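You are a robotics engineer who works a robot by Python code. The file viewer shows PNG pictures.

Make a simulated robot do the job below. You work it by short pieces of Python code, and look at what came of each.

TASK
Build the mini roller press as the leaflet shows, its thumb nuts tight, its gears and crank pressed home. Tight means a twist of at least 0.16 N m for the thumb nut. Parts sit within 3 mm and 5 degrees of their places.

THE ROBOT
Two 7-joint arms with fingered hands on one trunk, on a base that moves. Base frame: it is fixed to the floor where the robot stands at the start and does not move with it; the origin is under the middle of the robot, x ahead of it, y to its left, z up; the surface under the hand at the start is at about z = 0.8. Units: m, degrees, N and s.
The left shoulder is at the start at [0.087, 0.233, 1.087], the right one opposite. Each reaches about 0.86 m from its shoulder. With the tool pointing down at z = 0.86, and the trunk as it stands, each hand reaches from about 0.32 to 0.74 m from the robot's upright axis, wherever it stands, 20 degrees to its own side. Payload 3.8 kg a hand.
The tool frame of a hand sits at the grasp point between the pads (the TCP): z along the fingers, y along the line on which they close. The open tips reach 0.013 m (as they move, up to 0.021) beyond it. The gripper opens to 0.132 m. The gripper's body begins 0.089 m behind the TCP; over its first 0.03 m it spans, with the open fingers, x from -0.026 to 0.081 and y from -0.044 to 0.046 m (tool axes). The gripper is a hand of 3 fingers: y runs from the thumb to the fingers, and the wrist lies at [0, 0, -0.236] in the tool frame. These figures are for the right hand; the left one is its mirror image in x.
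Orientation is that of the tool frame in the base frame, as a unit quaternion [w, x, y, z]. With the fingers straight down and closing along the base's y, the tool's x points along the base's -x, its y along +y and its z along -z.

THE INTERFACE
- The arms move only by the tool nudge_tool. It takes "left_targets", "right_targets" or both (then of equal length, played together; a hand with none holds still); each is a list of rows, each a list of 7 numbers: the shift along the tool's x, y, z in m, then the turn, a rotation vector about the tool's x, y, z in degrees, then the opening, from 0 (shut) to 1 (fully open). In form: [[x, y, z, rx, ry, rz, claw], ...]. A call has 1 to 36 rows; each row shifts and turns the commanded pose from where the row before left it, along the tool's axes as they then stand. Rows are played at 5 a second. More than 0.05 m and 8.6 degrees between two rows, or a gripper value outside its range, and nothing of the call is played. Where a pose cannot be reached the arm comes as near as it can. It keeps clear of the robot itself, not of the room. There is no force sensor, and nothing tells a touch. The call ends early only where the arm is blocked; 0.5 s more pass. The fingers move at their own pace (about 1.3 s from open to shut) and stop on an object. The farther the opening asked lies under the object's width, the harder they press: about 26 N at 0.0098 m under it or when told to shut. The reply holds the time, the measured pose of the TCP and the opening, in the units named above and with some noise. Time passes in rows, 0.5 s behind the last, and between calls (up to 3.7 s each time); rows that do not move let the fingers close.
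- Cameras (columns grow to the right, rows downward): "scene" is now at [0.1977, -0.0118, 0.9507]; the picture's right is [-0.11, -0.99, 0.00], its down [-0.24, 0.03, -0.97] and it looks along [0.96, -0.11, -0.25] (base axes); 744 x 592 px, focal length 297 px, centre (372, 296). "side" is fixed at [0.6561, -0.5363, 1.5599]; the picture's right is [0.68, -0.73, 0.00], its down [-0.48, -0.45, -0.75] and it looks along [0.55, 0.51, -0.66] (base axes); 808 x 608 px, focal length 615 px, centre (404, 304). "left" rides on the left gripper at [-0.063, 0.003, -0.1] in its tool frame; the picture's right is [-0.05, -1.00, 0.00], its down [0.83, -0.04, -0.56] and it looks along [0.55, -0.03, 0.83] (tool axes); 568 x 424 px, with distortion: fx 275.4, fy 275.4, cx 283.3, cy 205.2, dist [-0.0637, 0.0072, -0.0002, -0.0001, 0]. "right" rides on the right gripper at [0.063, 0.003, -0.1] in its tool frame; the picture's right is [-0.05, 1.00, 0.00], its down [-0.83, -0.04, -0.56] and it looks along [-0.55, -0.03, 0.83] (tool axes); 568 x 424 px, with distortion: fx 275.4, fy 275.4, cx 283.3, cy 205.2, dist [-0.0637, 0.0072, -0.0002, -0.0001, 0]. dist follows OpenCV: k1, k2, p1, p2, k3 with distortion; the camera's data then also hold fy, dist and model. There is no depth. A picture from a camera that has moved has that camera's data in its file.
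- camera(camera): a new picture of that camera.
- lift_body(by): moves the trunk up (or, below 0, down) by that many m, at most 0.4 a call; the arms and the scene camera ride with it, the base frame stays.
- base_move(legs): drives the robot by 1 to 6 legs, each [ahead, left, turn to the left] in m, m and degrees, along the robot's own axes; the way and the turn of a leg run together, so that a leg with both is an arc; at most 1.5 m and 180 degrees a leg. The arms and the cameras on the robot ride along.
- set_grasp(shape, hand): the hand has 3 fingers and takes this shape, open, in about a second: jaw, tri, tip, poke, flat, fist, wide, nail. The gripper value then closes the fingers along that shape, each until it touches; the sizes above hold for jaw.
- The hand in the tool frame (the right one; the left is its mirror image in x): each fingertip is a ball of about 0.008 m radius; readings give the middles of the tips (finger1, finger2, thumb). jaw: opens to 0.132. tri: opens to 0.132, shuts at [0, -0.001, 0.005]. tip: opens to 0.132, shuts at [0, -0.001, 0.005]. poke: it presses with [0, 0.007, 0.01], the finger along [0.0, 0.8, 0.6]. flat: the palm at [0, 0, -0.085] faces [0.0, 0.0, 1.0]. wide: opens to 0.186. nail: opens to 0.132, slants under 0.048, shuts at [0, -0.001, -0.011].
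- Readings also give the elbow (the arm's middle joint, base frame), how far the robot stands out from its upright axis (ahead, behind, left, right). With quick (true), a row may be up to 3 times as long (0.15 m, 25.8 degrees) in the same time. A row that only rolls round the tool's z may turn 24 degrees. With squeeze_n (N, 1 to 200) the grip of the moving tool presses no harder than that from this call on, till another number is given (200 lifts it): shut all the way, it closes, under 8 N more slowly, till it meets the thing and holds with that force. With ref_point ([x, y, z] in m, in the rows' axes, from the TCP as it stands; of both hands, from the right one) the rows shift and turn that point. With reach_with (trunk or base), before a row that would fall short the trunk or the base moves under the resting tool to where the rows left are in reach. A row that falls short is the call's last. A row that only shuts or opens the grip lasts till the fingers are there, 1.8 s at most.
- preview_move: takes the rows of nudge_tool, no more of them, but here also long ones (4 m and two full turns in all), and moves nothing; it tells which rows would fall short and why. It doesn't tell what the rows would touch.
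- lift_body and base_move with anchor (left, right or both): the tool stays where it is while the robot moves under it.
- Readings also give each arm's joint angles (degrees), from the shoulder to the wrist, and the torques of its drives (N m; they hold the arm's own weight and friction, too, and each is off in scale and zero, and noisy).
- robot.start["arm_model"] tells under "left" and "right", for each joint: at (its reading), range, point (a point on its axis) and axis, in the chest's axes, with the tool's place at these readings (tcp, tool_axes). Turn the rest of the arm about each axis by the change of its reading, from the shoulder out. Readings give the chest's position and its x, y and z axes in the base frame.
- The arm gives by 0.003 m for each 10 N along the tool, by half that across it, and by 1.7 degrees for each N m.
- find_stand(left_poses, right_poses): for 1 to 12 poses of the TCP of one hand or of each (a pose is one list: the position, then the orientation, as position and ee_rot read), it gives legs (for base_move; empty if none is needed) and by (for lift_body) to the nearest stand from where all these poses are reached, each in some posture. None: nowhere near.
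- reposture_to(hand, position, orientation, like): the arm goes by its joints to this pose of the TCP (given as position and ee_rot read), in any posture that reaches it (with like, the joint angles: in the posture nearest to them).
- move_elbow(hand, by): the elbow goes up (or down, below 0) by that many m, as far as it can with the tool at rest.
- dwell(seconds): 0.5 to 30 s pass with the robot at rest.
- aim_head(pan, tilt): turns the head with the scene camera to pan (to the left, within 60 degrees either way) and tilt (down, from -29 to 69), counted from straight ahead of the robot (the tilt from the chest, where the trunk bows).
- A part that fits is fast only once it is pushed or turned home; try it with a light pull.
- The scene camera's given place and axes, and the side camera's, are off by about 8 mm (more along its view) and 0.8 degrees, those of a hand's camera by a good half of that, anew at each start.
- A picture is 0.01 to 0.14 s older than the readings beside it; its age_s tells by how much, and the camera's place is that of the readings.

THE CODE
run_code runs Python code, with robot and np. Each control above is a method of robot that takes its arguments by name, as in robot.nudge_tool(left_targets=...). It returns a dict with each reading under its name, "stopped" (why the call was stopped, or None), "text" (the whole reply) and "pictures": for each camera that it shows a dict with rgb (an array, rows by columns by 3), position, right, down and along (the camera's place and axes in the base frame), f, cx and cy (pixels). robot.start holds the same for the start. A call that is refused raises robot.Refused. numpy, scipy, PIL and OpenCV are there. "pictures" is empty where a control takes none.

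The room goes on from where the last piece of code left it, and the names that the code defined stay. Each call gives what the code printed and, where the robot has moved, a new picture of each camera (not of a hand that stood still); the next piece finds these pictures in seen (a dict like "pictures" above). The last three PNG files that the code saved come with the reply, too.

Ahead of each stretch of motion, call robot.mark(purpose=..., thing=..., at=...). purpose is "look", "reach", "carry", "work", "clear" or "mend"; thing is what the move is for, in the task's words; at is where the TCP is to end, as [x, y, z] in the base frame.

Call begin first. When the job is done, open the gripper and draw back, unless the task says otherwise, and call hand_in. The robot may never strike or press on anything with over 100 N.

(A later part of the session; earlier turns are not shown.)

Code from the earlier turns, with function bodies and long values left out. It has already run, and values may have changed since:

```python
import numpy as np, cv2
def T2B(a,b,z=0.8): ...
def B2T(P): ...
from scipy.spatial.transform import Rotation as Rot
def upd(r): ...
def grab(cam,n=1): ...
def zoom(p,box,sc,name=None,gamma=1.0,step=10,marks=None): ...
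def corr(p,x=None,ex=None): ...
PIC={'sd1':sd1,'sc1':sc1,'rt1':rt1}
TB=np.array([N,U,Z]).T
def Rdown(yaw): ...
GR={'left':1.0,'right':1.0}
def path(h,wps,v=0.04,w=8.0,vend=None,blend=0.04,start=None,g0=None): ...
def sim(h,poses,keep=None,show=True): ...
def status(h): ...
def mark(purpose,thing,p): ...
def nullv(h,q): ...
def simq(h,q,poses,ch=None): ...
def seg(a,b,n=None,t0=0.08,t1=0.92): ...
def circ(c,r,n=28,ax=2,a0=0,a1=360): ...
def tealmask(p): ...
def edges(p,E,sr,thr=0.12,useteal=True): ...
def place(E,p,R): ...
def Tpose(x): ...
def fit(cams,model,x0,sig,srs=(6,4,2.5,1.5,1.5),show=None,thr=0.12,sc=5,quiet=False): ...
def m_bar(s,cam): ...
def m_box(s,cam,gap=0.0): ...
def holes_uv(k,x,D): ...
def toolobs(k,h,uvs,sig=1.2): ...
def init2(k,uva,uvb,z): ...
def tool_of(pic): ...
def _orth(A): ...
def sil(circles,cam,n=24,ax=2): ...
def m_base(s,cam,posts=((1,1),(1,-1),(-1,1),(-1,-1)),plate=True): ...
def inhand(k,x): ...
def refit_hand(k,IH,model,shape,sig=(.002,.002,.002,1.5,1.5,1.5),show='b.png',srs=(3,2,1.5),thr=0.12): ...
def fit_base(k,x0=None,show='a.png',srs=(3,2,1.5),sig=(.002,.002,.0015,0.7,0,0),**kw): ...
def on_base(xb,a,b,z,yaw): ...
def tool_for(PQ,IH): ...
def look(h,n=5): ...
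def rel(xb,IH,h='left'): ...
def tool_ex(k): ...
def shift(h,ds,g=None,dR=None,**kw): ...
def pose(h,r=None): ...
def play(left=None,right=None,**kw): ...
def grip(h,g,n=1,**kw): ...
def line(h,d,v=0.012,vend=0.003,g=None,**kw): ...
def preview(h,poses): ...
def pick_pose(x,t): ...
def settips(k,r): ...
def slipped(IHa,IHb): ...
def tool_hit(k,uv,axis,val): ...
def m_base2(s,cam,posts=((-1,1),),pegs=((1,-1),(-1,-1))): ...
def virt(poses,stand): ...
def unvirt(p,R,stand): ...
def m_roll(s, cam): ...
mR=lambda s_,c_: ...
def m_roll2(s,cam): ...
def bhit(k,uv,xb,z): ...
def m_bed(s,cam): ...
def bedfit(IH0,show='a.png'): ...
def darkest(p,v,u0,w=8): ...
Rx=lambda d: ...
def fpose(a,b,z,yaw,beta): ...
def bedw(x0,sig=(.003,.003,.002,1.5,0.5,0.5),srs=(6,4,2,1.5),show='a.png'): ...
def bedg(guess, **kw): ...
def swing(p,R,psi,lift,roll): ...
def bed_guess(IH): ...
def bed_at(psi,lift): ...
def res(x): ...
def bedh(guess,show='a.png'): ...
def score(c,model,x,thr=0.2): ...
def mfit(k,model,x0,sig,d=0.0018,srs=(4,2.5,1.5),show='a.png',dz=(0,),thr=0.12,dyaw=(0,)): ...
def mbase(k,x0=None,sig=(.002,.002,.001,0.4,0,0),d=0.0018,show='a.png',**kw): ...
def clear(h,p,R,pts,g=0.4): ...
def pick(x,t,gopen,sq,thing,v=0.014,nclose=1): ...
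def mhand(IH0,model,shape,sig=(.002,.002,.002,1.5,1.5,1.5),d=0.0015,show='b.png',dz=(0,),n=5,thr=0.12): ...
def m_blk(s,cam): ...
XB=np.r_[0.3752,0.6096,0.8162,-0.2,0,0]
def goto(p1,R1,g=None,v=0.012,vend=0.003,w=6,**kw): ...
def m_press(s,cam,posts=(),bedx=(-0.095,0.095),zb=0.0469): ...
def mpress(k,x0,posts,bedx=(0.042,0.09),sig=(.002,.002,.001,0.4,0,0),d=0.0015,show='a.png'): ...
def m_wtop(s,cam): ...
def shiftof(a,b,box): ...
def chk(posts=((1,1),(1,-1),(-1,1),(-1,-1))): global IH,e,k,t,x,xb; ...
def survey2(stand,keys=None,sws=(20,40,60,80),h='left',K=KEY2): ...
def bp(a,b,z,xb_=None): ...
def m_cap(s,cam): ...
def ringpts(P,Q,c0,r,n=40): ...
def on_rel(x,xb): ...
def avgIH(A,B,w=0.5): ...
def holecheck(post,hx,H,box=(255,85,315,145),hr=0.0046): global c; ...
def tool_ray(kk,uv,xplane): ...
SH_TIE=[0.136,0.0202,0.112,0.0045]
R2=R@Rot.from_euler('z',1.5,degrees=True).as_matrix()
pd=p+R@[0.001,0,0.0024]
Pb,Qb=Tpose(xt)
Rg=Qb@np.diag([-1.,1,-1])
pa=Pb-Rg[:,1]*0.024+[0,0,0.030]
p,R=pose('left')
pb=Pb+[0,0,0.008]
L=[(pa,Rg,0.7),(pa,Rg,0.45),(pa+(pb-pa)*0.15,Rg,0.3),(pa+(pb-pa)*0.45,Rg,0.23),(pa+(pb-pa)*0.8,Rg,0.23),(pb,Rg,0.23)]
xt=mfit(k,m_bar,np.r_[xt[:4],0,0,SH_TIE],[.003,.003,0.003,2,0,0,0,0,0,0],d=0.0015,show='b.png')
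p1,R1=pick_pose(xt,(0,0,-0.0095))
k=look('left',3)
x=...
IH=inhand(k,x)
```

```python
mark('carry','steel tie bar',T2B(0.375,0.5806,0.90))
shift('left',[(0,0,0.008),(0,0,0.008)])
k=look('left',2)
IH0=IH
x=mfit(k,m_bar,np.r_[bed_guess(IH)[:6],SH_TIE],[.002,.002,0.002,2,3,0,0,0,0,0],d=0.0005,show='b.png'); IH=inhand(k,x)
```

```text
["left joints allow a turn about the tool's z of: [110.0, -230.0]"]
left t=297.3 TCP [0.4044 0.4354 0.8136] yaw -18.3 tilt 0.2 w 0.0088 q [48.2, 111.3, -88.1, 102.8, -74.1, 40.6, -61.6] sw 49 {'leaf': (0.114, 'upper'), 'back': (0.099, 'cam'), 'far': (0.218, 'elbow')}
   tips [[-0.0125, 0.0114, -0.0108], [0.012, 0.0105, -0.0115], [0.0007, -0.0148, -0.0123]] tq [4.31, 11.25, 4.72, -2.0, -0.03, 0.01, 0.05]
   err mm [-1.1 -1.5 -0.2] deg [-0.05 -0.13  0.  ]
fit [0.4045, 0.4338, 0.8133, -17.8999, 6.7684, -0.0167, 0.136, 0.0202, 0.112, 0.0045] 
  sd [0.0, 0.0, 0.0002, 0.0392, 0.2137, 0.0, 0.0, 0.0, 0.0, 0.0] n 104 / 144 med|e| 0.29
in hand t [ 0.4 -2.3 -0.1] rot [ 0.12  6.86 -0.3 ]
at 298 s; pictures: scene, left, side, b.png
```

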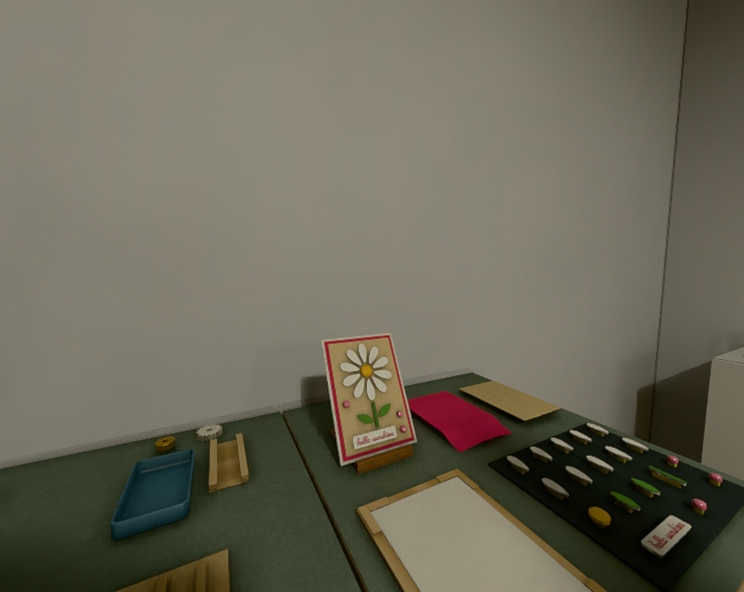

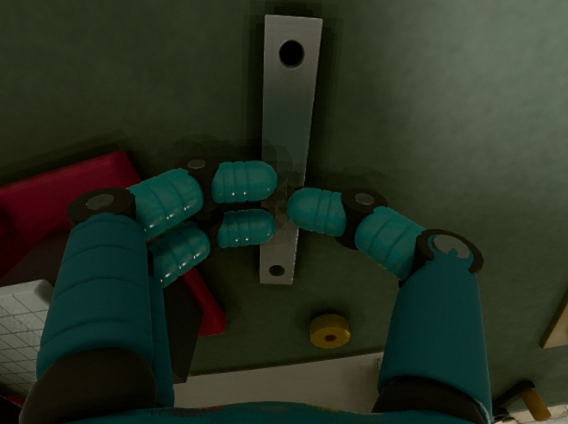

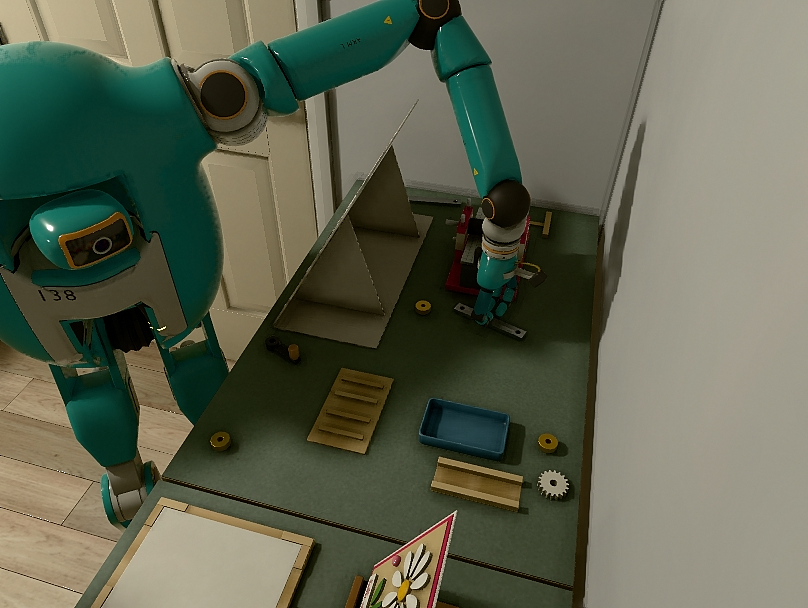

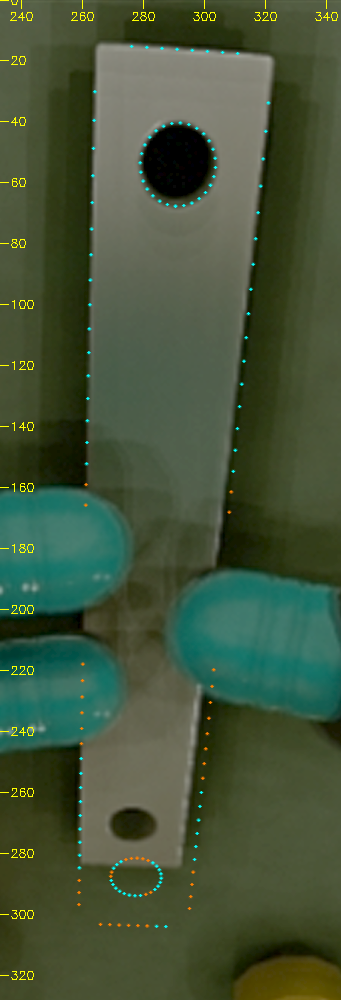

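```python
xt=mfit(k,m_bar,np.r_[xt[:4],0,0,SH_TIE],[.003,.003,0.003,2,0,0,0,0,0,0],d=0.0015,show=None); inhand(k,xt)
p1,R1=pick_pose(xt,(0,0,-0.0112)); p,R=pose('left')
mark('mend','steel tie bar',p1)
play(left=[(p,R,0.22)]+path('left',[(p1,R1,0.22)],v=0.007,vend=0.002,g0=0.22),squeeze_n=16)
k=look('left',3); x=fit([corr(PIC[k])],m_bar,np.r_[bed_guess((np.array([0,0,-0.0105]),np.diag([-1.,1,-1])))[:4],0,0,SH_TIE],[.003,.003,0.003,2,0,0,0,0,0,0],srs=(6,4,2.5,1.5),quiet=True); IH=inhand(k,x)
r=upd(robot.nudge_tool(left_targets=[[0,0,0,0,0,0,0]],squeeze_n=16)); GR['left']=0; status('left')
k=look('left',3); x=fit([corr(PIC[k])],m_bar,np.r_[bed_guess(IH)[:4],0,0,SH_TIE],[.003,.003,0.003,2,0,0,0,0,0,0],srs=(6,4,2.5,1.5),show='b.png'); IH=inhand(k,x)
zoom(PIC[k],(130,110,440,290),4.4,'a.png',0.55,step=20)
```

```text
fit [0.4042, 0.4343, 0.8066, -18.3033, 0.0, 0.0, 0.136, 0.0202, 0.112, 0.0045] 
  sd [0.0, 0.0, 0.0001, 0.0279, 0.0, 0.0, 0.0, 0.0, 0.0, 0.0] n 129 / 144 med|e| 0.10
in hand t [ 0.9 -1.9  6.6] rot [0.08 0.09 0.09]
["left joints allow a turn about the tool's z of: [110.0, -230.0]"]
left t=299.6 TCP [0.4036 0.433  0.7971] yaw -18.1 tilt 0.2 w 0.0292 q [47.1, 109.1, -88.6, 101.7, -75.3, 38.8, -60.5] sw 50 {'leaf': (0.108, 'upper'), 'back': (0.1, 'cam'), 'far': (0.222, 'elbow')}
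   tips [[-0.0124, 0.0217, -0.0107], [0.0121, 0.0222, -0.0111], [-0.0004, -0.0236, -0.0118]] tq [3.03, 9.66, 3.47, -1.71, 0.07, 0.0, 0.0]
   err mm [-0.5 -1.3  1.7] deg [-0.15 -0.17 -0.19]
in hand t [ 0.5 -0.5 -9.8] rot [0.08 0.08 0.11]
left t=300.2 TCP [0.4032 0.4333 0.7971] yaw -18.1 tilt 0.1 w 0.0182 q [47.1, 109.1, -88.6, 101.7, -75.3, 38.8, -60.6] sw 50 {'leaf': (0.107, 'upper'), 'back': (0.1, 'cam'), 'far': (0.223, 'elbow')}
   tips [[-0.012, 0.0166, -0.0111], [0.0122, 0.0164, -0.0109], [-0.0003, -0.0194, -0.0115]] tq [3.43, 10.01, 3.67, -1.46, 0.2, -0.11, -0.04]
fit [0.4027, 0.4341, 0.807, -18.4968, 0.0, 0.0, 0.136, 0.0202, 0.112, 0.0045] 
  sd [0.0, 0.0, 0.0001, 0.0251, 0.0, 0.0, 0.0, 0.0, 0.0, 0.0] n 138 / 144 med|e| 0.11
in hand t [  0.1  -1.4 -10. ] rot [0.08 0.05 0.16]
at 300 s; pictures: scene, left, side, b.png, a.png
```

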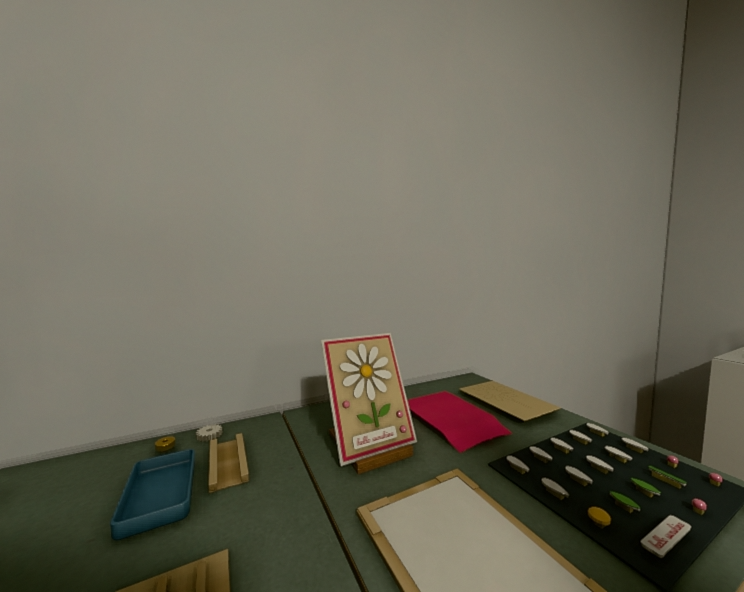

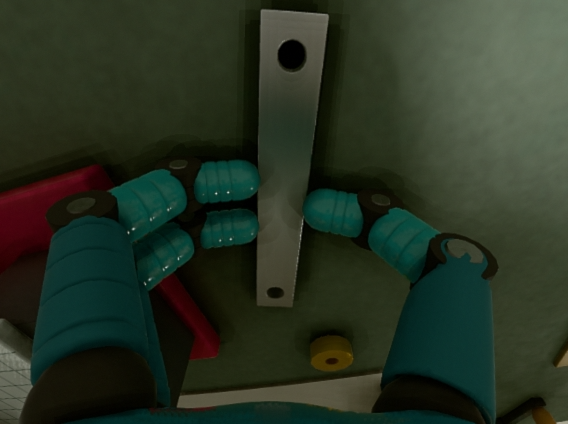

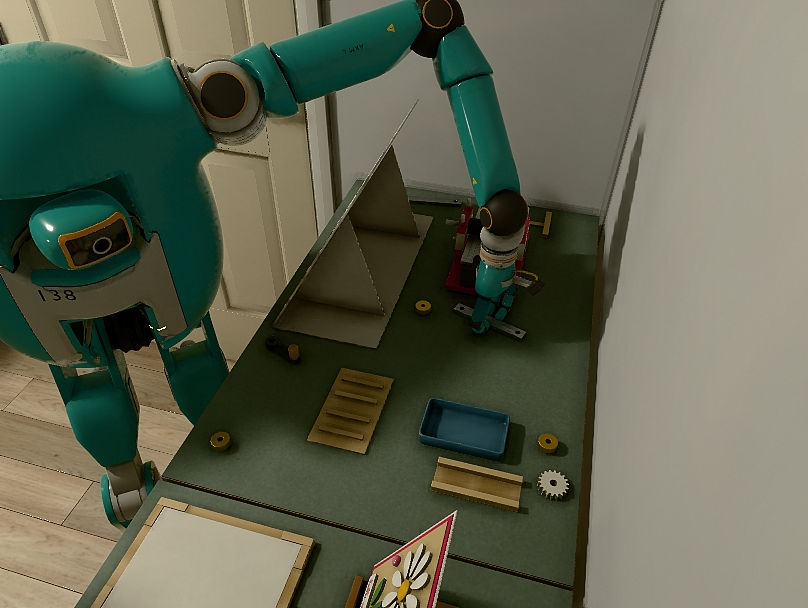

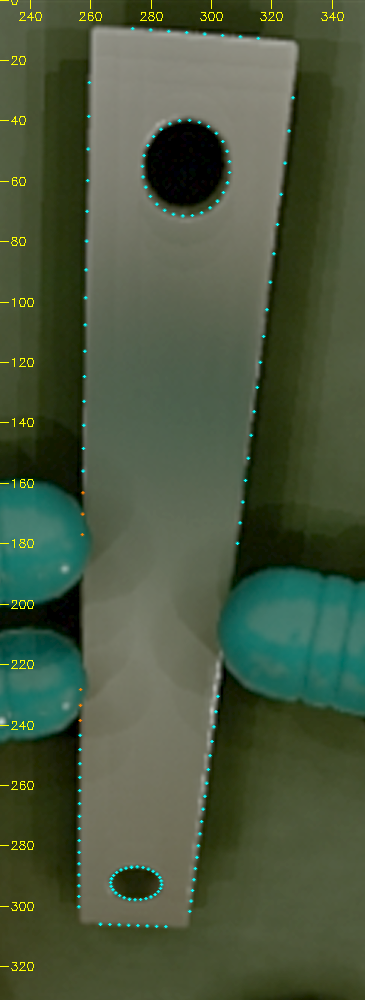

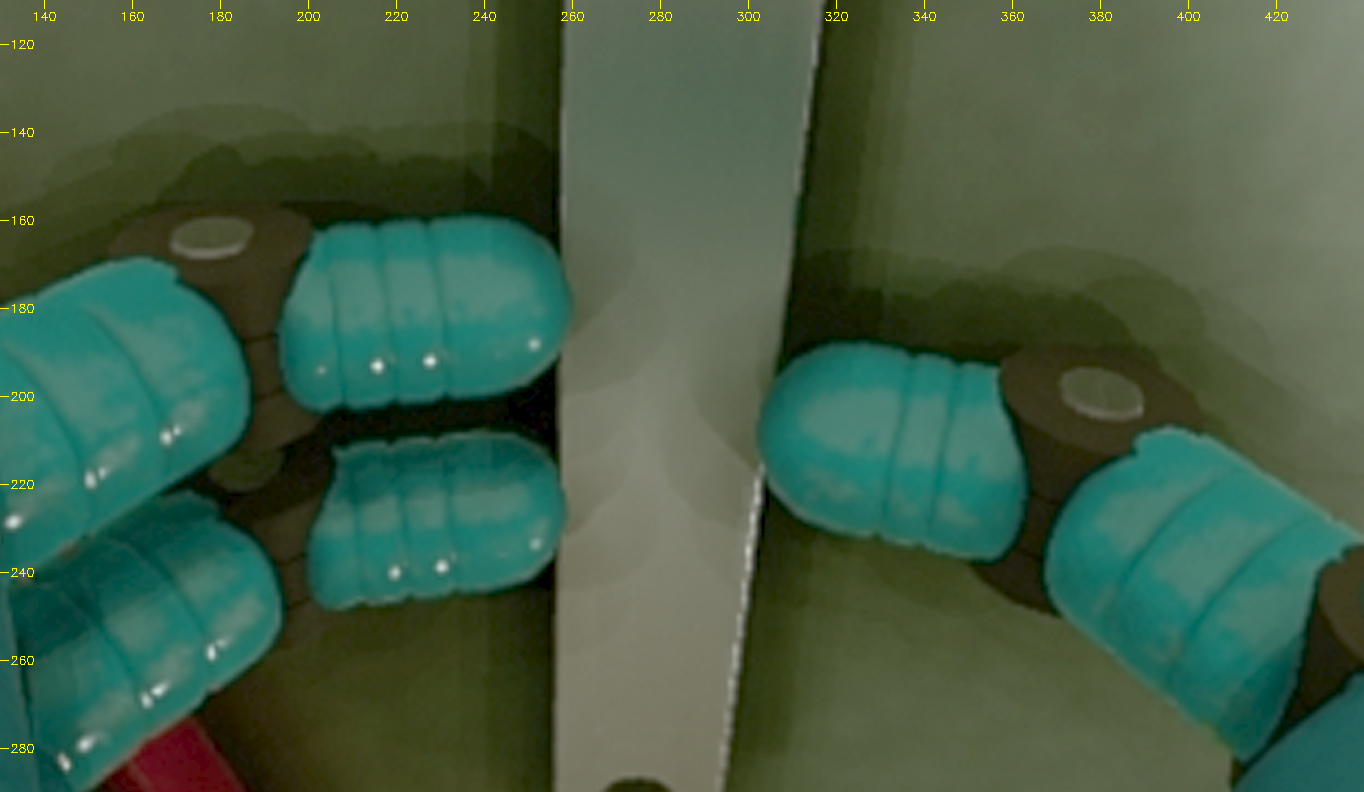

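```python
r=upd(robot.nudge_tool(left_targets=[[0,0,0,0,0,0,0],[0,0,0,0,0,0,0]],squeeze_n=16)); status('left'); print(r['text'][-400:])
k=look('left',3); x=fit([corr(PIC[k])],m_bar,np.r_[bed_guess(IH)[:4],0,0,SH_TIE],[.003,.003,0.003,2,0,0,0,0,0,0],srs=(6,4,2.5,1.5)); IH=inhand(k,x)
zoom(PIC[k],(130,110,440,290),4.4,'a.png',0.55,step=20)
```

```text
left t=300.9 TCP [0.4032 0.4348 0.7955] yaw -18.1 tilt 0.3 w 0.0166 q [47.1, 109.0, -88.6, 101.7, -75.5, 38.7, -60.4] sw 50 {'leaf': (0.106, 'upper'), 'back': (0.1, 'cam'), 'far': (0.223, 'elbow')}
   tips [[-0.0122, 0.0155, -0.0113], [0.0122, 0.0151, -0.0113], [0.0, -0.0169, -0.0136]] tq [3.81, 9.75, 4.14, -0.82, 0.38, -0.11, -0.04]
0]
right_elbow: [0.4057, 0.5502, 1.2976]
left joints allow a turn about the tool's z of: [110.0, -230.0]
trunk travel left (down, up): [-0.475, 0.007]
robot x, y, heading: [0.9054, 0.3493, -113.2]
stands out: [0.319, 0.28, 0.66, 0.619]
chest position: [0.9108, 0.3577, 1.1776]
chest axes: [[-0.3864, -0.9096, -0.1527], [0.9204, -0.391, 0.0001], [-0.0598, -0.1405, 0.9883]]
head pan, tilt: [22.0, 5.0]
fit [0.4039, 0.4326, 0.8068, -18.3965, 0.0, 0.0, 0.136, 0.0202, 0.112, 0.0045] 
  sd [0.0, 0.0, 0.0001, 0.0242, 0.0, 0.0, 0.0, 0.0, 0.0, 0.0] n 137 / 144 med|e| 0.13
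in hand t [ -0.   -1.2 -11. ] rot [0.24 0.17 0.16]
at 301 s; pictures: scene, side, a.png
```

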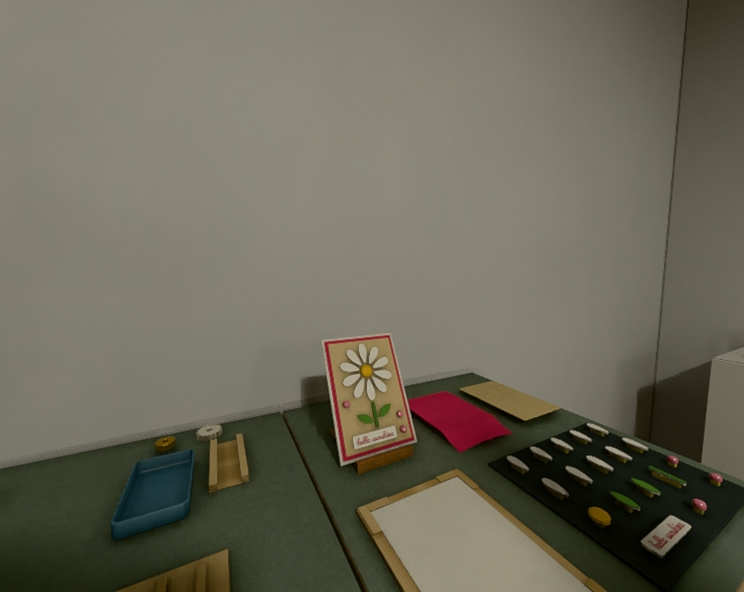

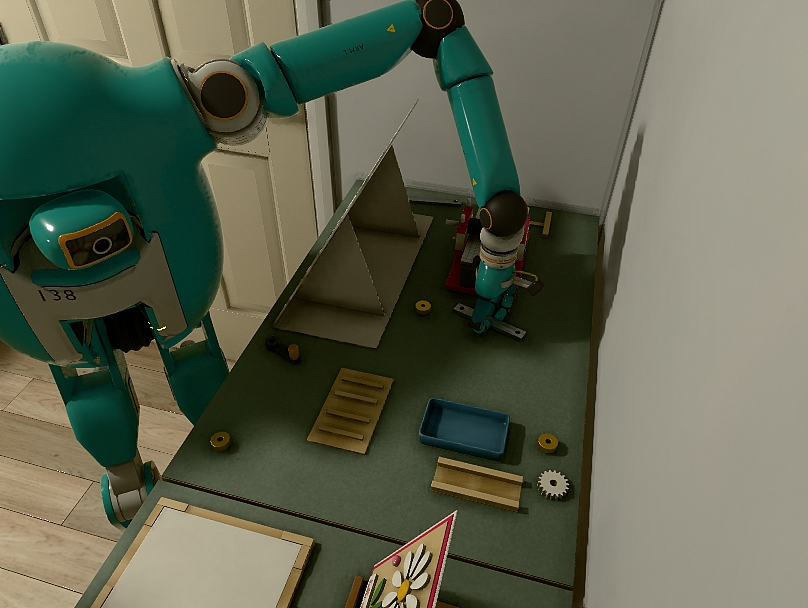

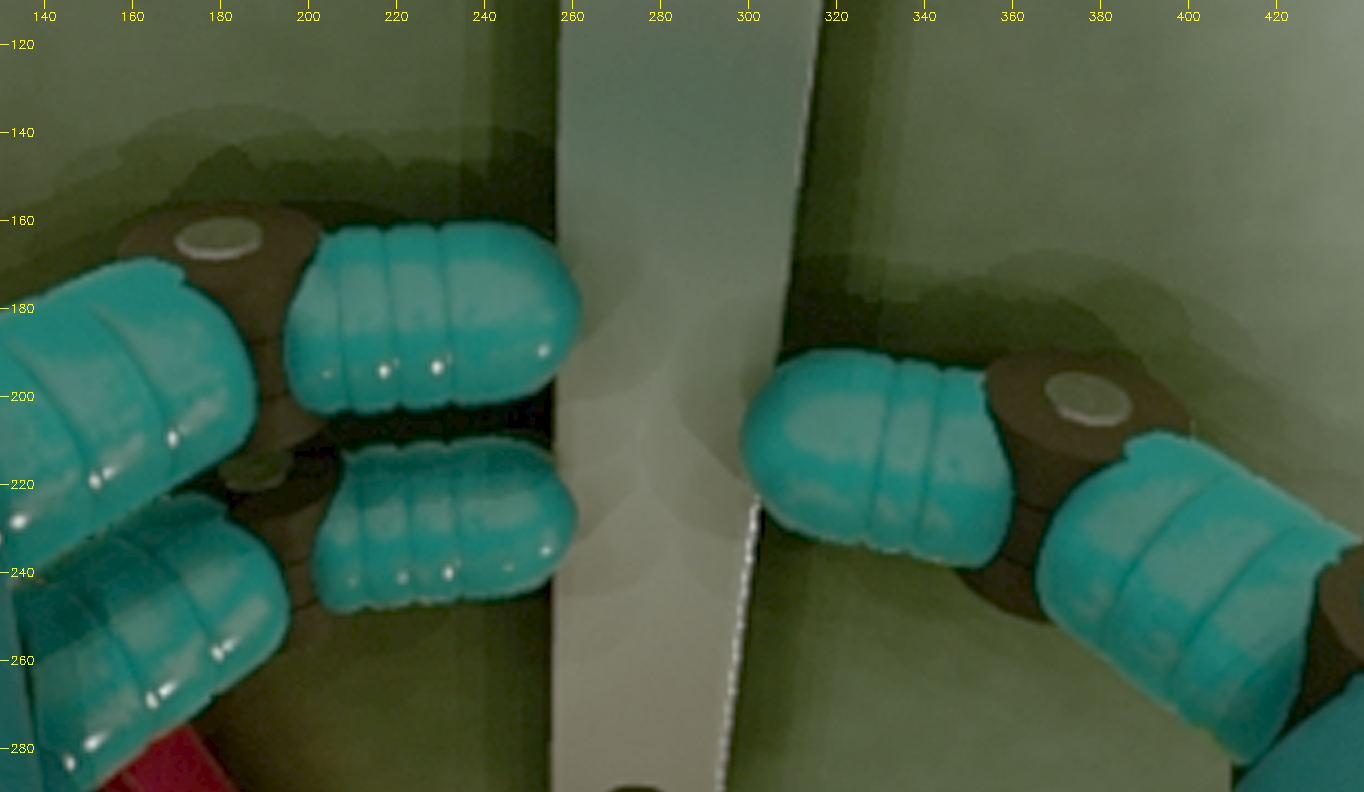

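```python
mark('carry','steel tie bar',T2B(0.375,0.5806,0.90))
shift('left',[(0,0,0.007),(0,0,0.011)])
k=look('left',2)
IH0=IH
x=mfit(k,m_bar,np.r_[bed_guess(IH)[:6],SH_TIE],[.002,.002,0.002,2,3,0,0,0,0,0],d=0.0005,show='b.png'); IH=inhand(k,x)
zoom(PIC[k],(130,110,440,290),4.4,'a.png',0.55,step=20)
```

```text
["left joints allow a turn about the tool's z of: [110.0, -230.0]"]
left t=301.7 TCP [0.4034 0.4333 0.8137] yaw -18.1 tilt 0.1 w 0.0151 q [47.8, 111.3, -87.4, 103.2, -74.5, 40.7, -60.9] sw 49 {'leaf': (0.112, 'upper'), 'back': (0.1, 'cam'), 'far': (0.219, 'elbow')}
   tips [[-0.0125, 0.0138, -0.0109], [0.0117, 0.015, -0.0108], [0.0, -0.0169, -0.0136]] tq [4.6, 11.06, 4.84, -2.38, 0.04, 0.01, 0.02]
   err mm [-1.  -0.4 -0.1] deg [ 0.16  0.09 -0.12]
fit [0.4036, 0.4327, 0.8241, -18.429, 0.2522, -0.1138, 0.136, 0.0202, 0.112, 0.0045] 
  sd [0.0, 0.0, 0.0001, 0.0268, 0.1374, 0.0, 0.0, 0.0, 0.0, 0.0] n 136 / 144 med|e| 0.19
in hand t [ 0.  -1.6 -9.7] rot [0.24 0.33 0.14]
at 302 s; pictures: scene, left, side, b.png, a.png
```

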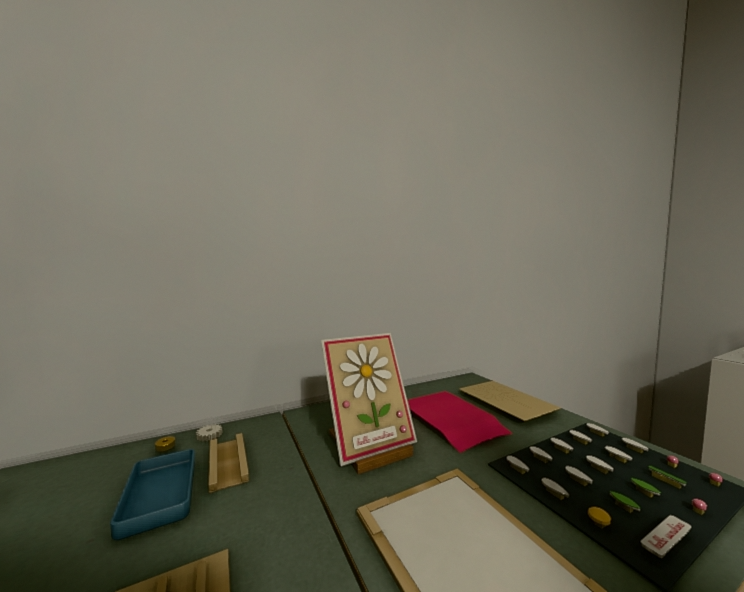

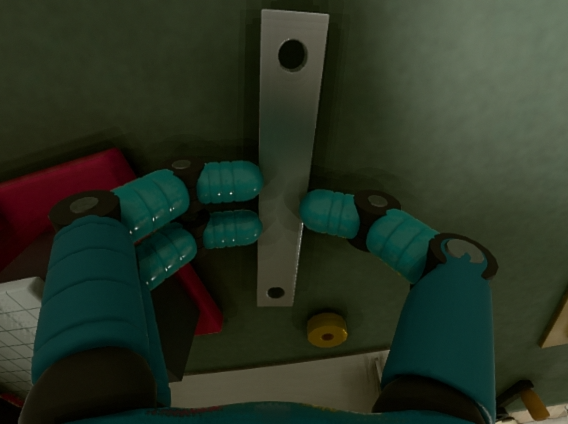

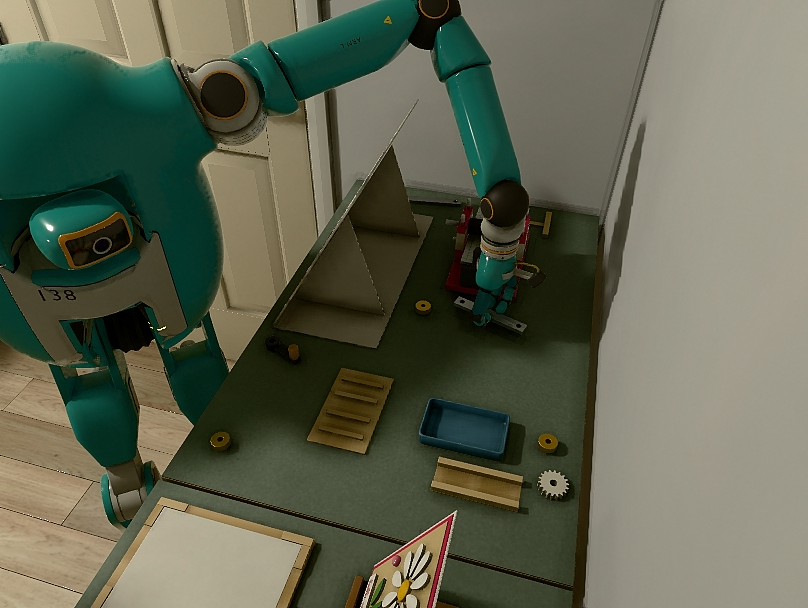

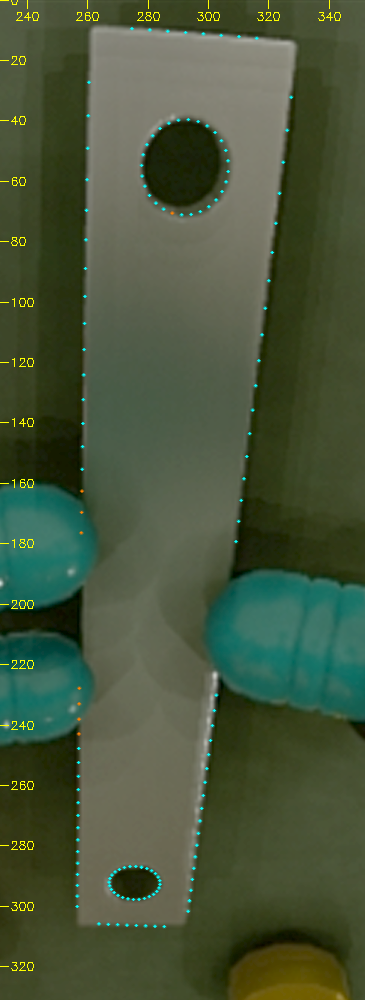

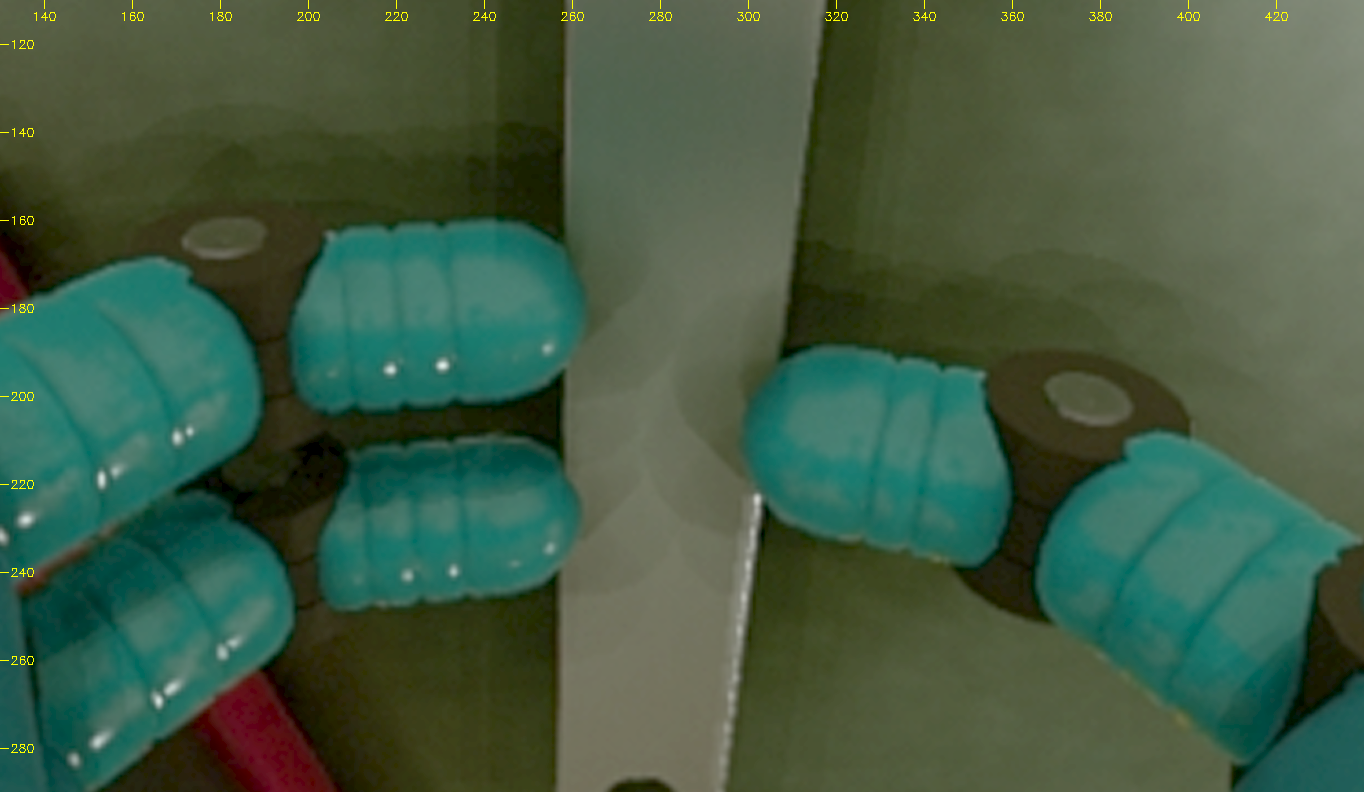

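```python
def tiefit(IH0,n=2,show=None,srs=(3,2,1.5)):
    global k
    k=look('left',n); x=fit([corr(PIC[k])],m_bar,np.r_[bed_guess(IH0),SH_TIE],[.002,.002,0.002,2,3,0,0,0,0,0],srs=srs,quiet=show is None,show=show); return inhand(k,x)
ka=k; IHa=tiefit(IH); kb=k
r=upd(robot.dwell(seconds=0.5)); print(r['time'],r['left_width'],r['left_fingertips'])
IHb=tiefit(IHa); kc=k
for A,B in((ka,kb),(kb,kc)):
    print('far hole',shiftof(PIC[A],PIC[B],(262,283,290,302)),'thumb',shiftof(PIC[A],PIC[B],(310,186,350,236)),'finger',shiftof(PIC[A],PIC[B],(205,157,252,204)))
IH=IHb
```

```text
in hand t [ 0.  -1.6 -9.7] rot [0.24 0.33 0.14]
302.2 0.0151 [[-0.0125, 0.0138, -0.0109], [0.0117, 0.015, -0.0108], [0.0, -0.0169, -0.0136]]
in hand t [ 0.  -1.6 -9.7] rot [0.24 0.32 0.14]
far hole (0.999, array([0.01, 0.01])) thumb (0.998, array([-0.016,  0.001])) finger (0.999, array([-0.006, -0.007]))
far hole (0.999, array([ 0.006, -0.028])) thumb (0.998, array([-0.031, -0.001])) finger (0.998, array([0.003, 0.001]))
at 302 s; pictures: scene, side
```

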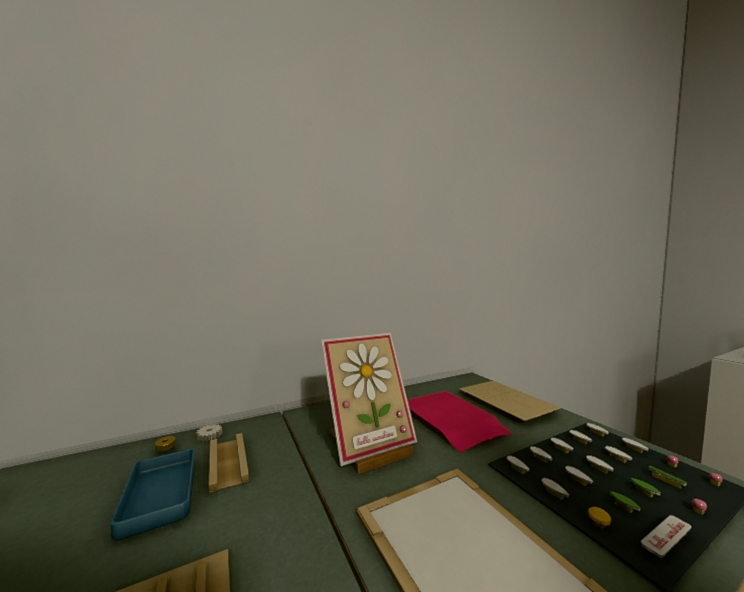

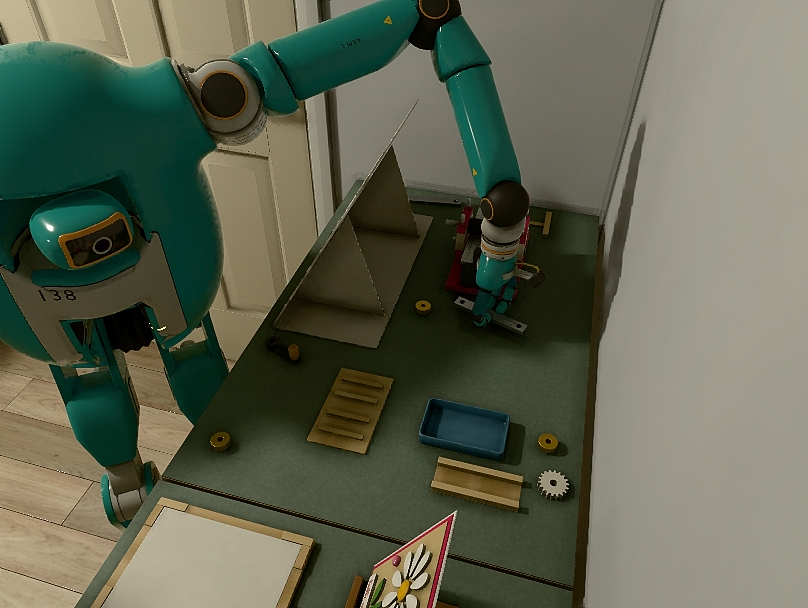

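```python
p,R=pose('left')
ph,Rh=tool_for(on_base(XB,0,-0.029,0.1168,0),IH)
L=path('left',[(T2B(0.398,0.445,0.905),Rdown(-10),0),(ph+TB@[0,-0.05,0.006],Rh,0),(ph,Rh,0)],v=0.028,vend=0.004,blend=0.04); q,w_=sim('left',L)
print(np.array([B2T(p_) for p_,R_,g_ in L]).round(3))
mark('carry','steel tie bar',ph); play(left=L)
IH2=tiefit(IH,4,show='b.png'); slipped(IH,IH2); IH=IH2
xb=mpress(k,XB,posts=((1,1),),bedx=(-0.09,-0.05),d=0.002,sig=(.002,.002,.001,0.3,0,0),show='c.png'); t,e=rel(xb,IH)
holecheck((1,-1),0.056,0.0072,box=(262,25,322,85),hr=0.0045)
```

```text
sim left 11 rows; q [  54.  136. -100.  103.  -54.   46.  -78.] sw 54 maxdq 4 {'leaf': (0.118, 'upper', 0), 'back': (0.1, 'cam', 0), 'far': (0.173, 'elbow', 10)}
[[0.403 0.436 0.828]
 [0.402 0.438 0.85 ]
 [0.4   0.442 0.876]
 [0.397 0.452 0.897]
 [0.392 0.47  0.911]
 [0.385 0.493 0.918]
 [0.379 0.518 0.925]
 [0.376 0.543 0.927]
 [0.375 0.562 0.926]
 [0.375 0.575 0.924]
 [0.375 0.582 0.923]]
["left joints allow a turn about the tool's z of: [100.0, -320.0]"]
left t=304.8 TCP [0.3728 0.5814 0.9226] yaw -0.0 tilt 0.6 w 0.0143 q [58.7, 136.2, -102.6, 103.8, -57.3, 47.7, -75.4] sw 52 {'leaf': (0.141, 'fore'), 'back': (0.128, 'cam'), 'far': (0.166, 'elbow')}
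   tips [[-0.0125, 0.0138, -0.0109], [0.0122, 0.0142, -0.0114], [0.0003, -0.017, -0.0114]] tq [-0.67, 8.06, 5.02, -3.55, -0.1, -0.16, 0.04]
   err mm [-2.4 -0.9 -0.7] deg [-0.16 -0.11 -0.03]
fit [0.3751, 0.5806, 0.9296, -0.0074, -0.7399, 0.16, 0.136, 0.0202, 0.112, 0.0045] 
  sd [0.0, 0.0, 0.0001, 0.0344, 0.1515, 0.0, 0.0, 0.0, 0.0, 0.0] n 123 / 144 med|e| 0.27
in hand t [-0.1 -1.9 -8.3] rot [ 0.24 -0.26 -0.02]
slip mm 1.4 deg 0.6
fit [0.3758, 0.6091, 0.8157, 0.3393, 0.0, 0.0, 0.112, 0.058, 0.1044, 0.0143, 0.1325, 0.218] 
  sd [0.0001, 0.0003, 0.0005, 0.0379, 0.0, 0.0, 0.0, 0.0, 0.0, 0.0, 0.0, 0.0] n 56 / 84 med|e| 0.15
part on base mm [ -0.81 -28.49 113.95] yaw,pitch,roll [-0.35 -0.74  0.16]
at 305 s; pictures: scene, left, side, b.png, c.png, a.png
```

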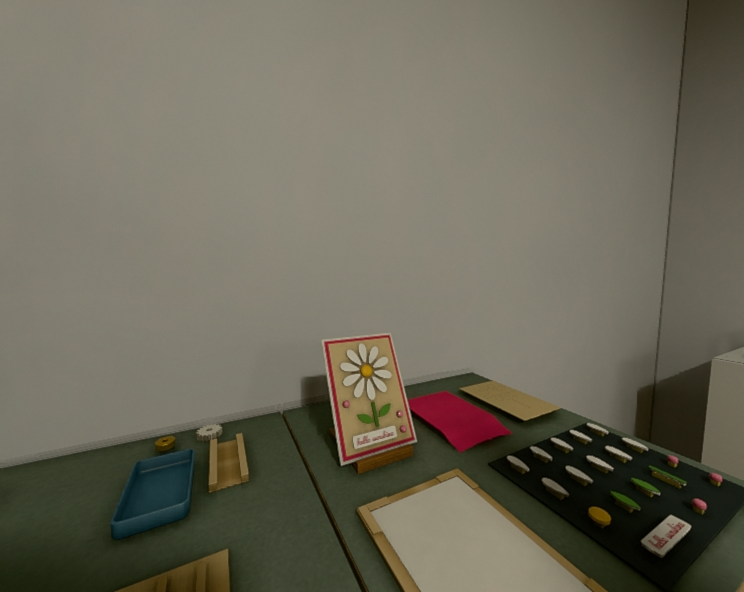

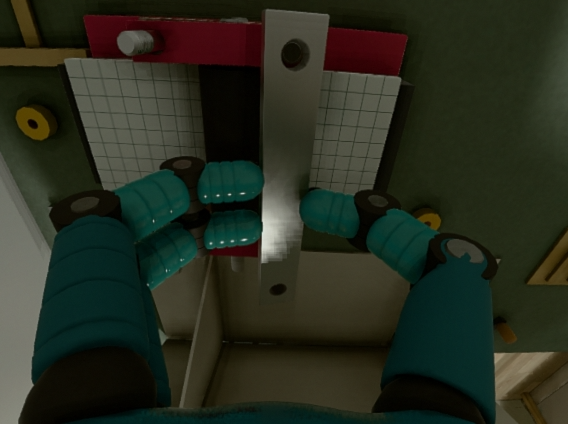

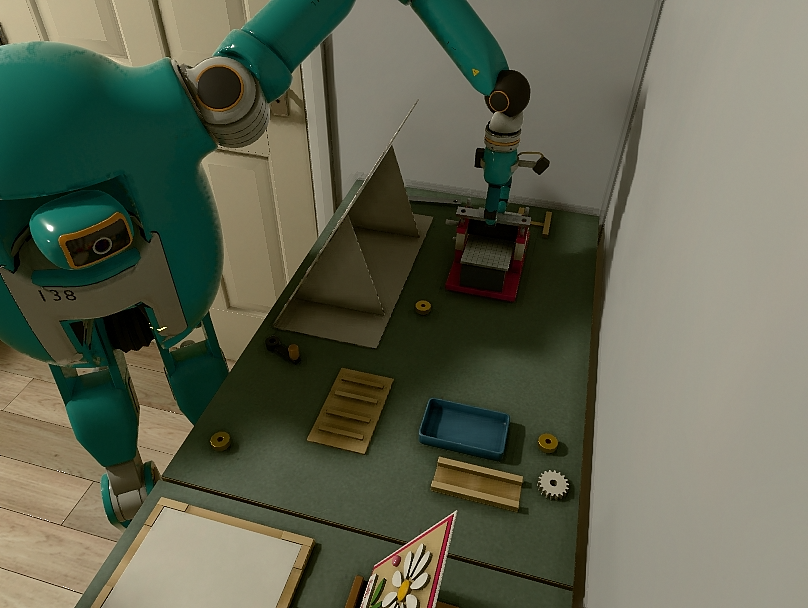

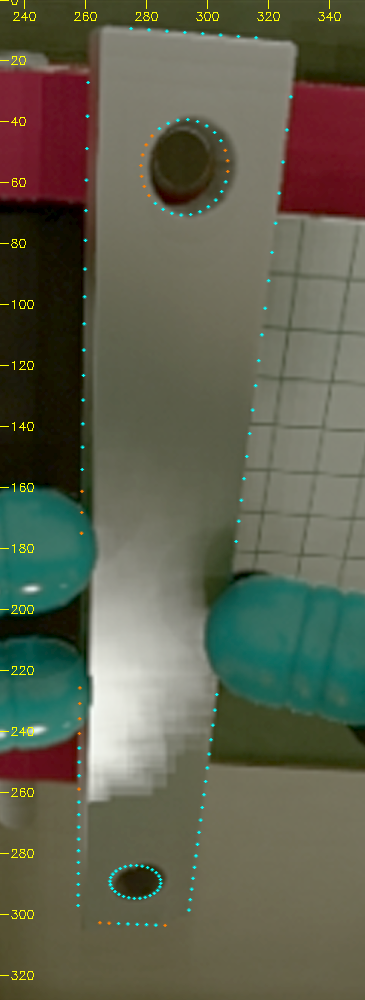

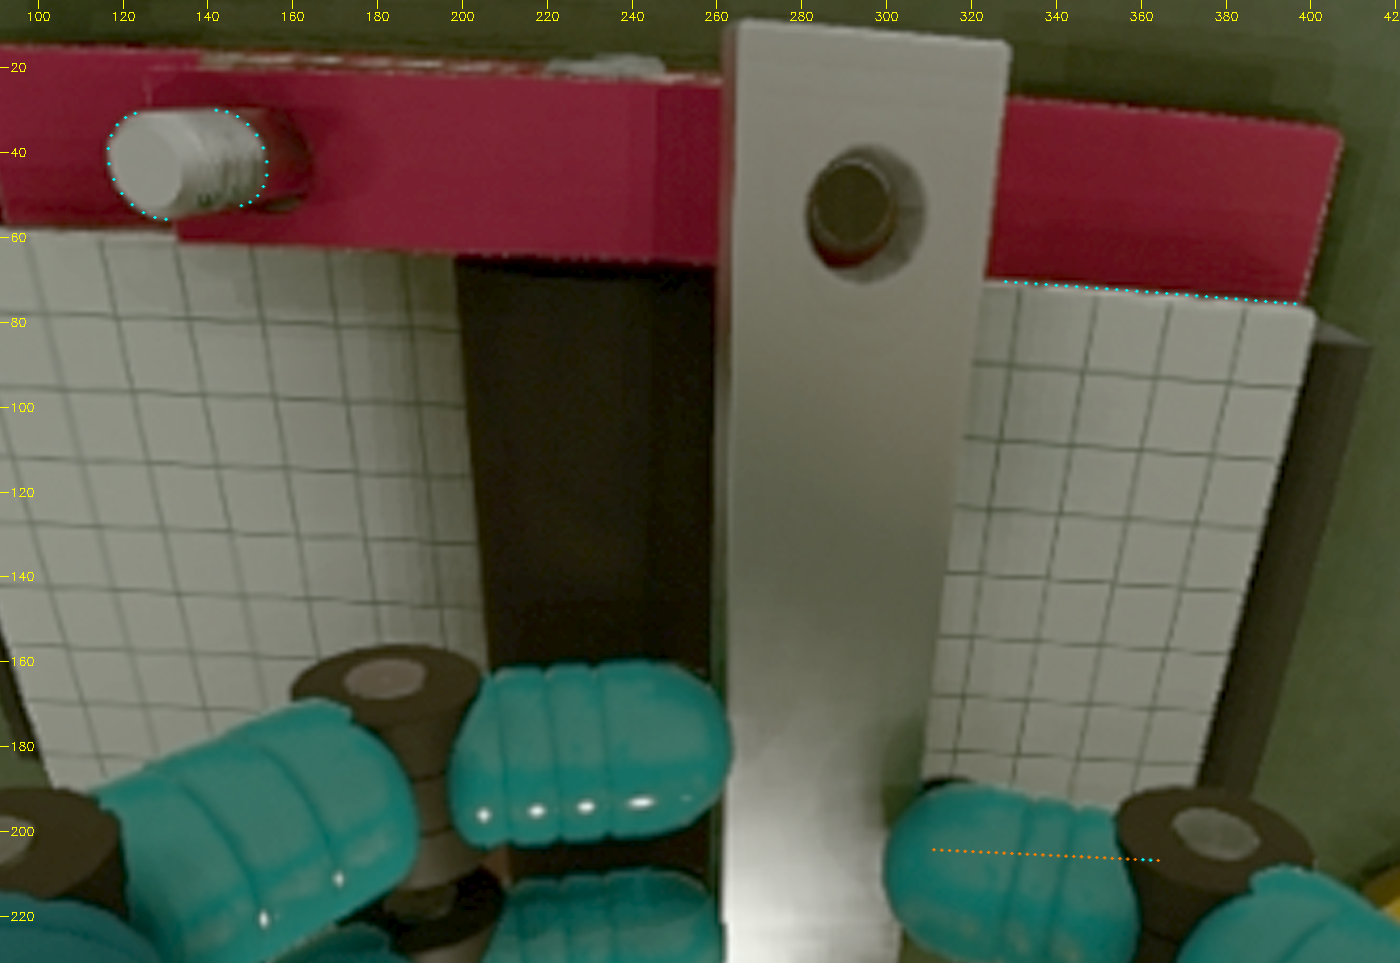

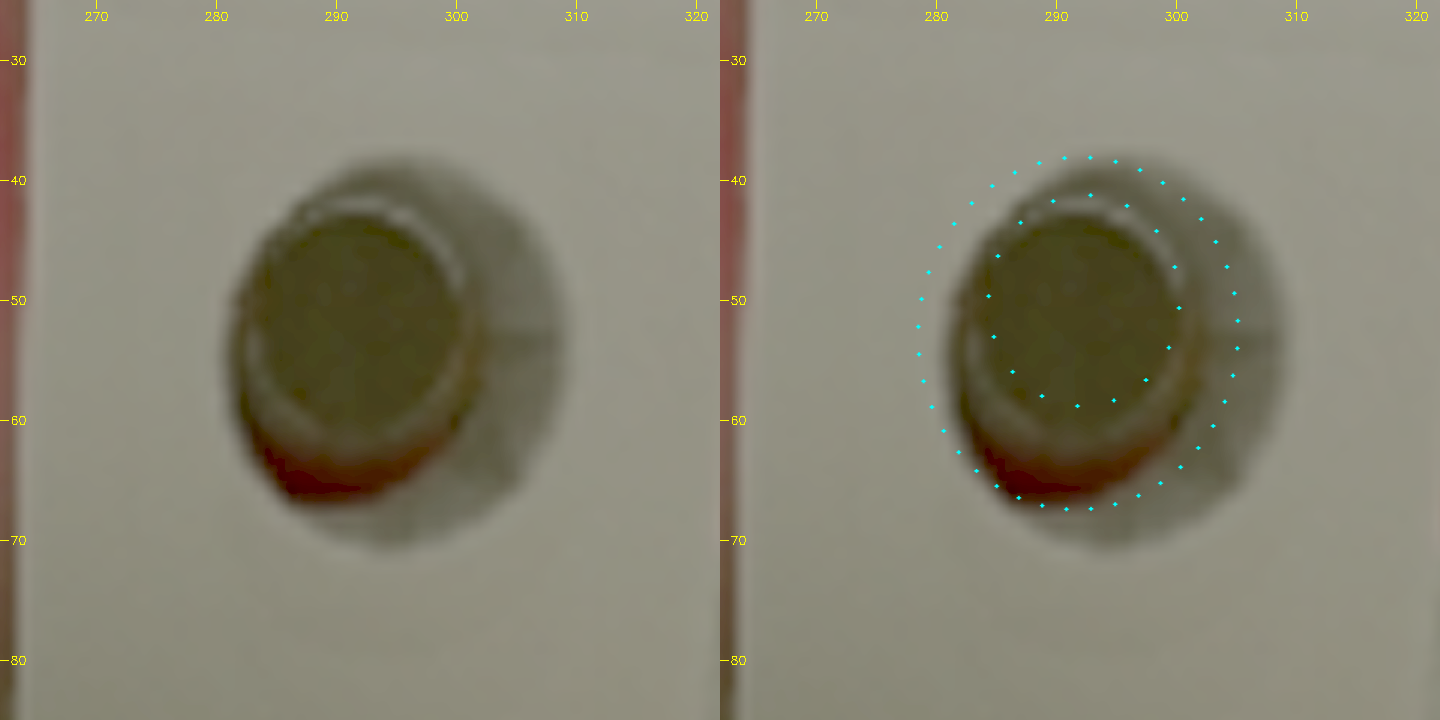

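```python
shift('left',[(0,-0.0004,-0.002),(0,-0.0001,-0.0025),(0,0,-0.002)])
k=look('left',3)
zoom(PIC[k],(200,0,400,320),4.2,'a.png',0.55,step=20)
ps7=grab('side',5); zoom(ps7,(440,190,550,270),10,'b.png',0.55)
```

```text
["left joints allow a turn about the tool's z of: [100.0, -320.0]"]
left t=305.7 TCP [0.3728 0.5822 0.9159] yaw -0.0 tilt 0.6 w 0.0145 q [58.6, 135.4, -103.2, 103.7, -57.4, 46.7, -75.2] sw 52 {'leaf': (0.138, 'fore'), 'back': (0.128, 'cam'), 'far': (0.167, 'elbow')}
   tips [[-0.0125, 0.0138, -0.0109], [0.0122, 0.0142, -0.0114], [0.0003, -0.017, -0.0114]] tq [-0.37, 8.48, 4.69, -3.79, 0.01, -0.1, -0.02]
   err mm [-2.3  0.1  1. ] deg [0.   0.05 0.01]
at 306 s; pictures: scene, left, side, a.png, b.png
```

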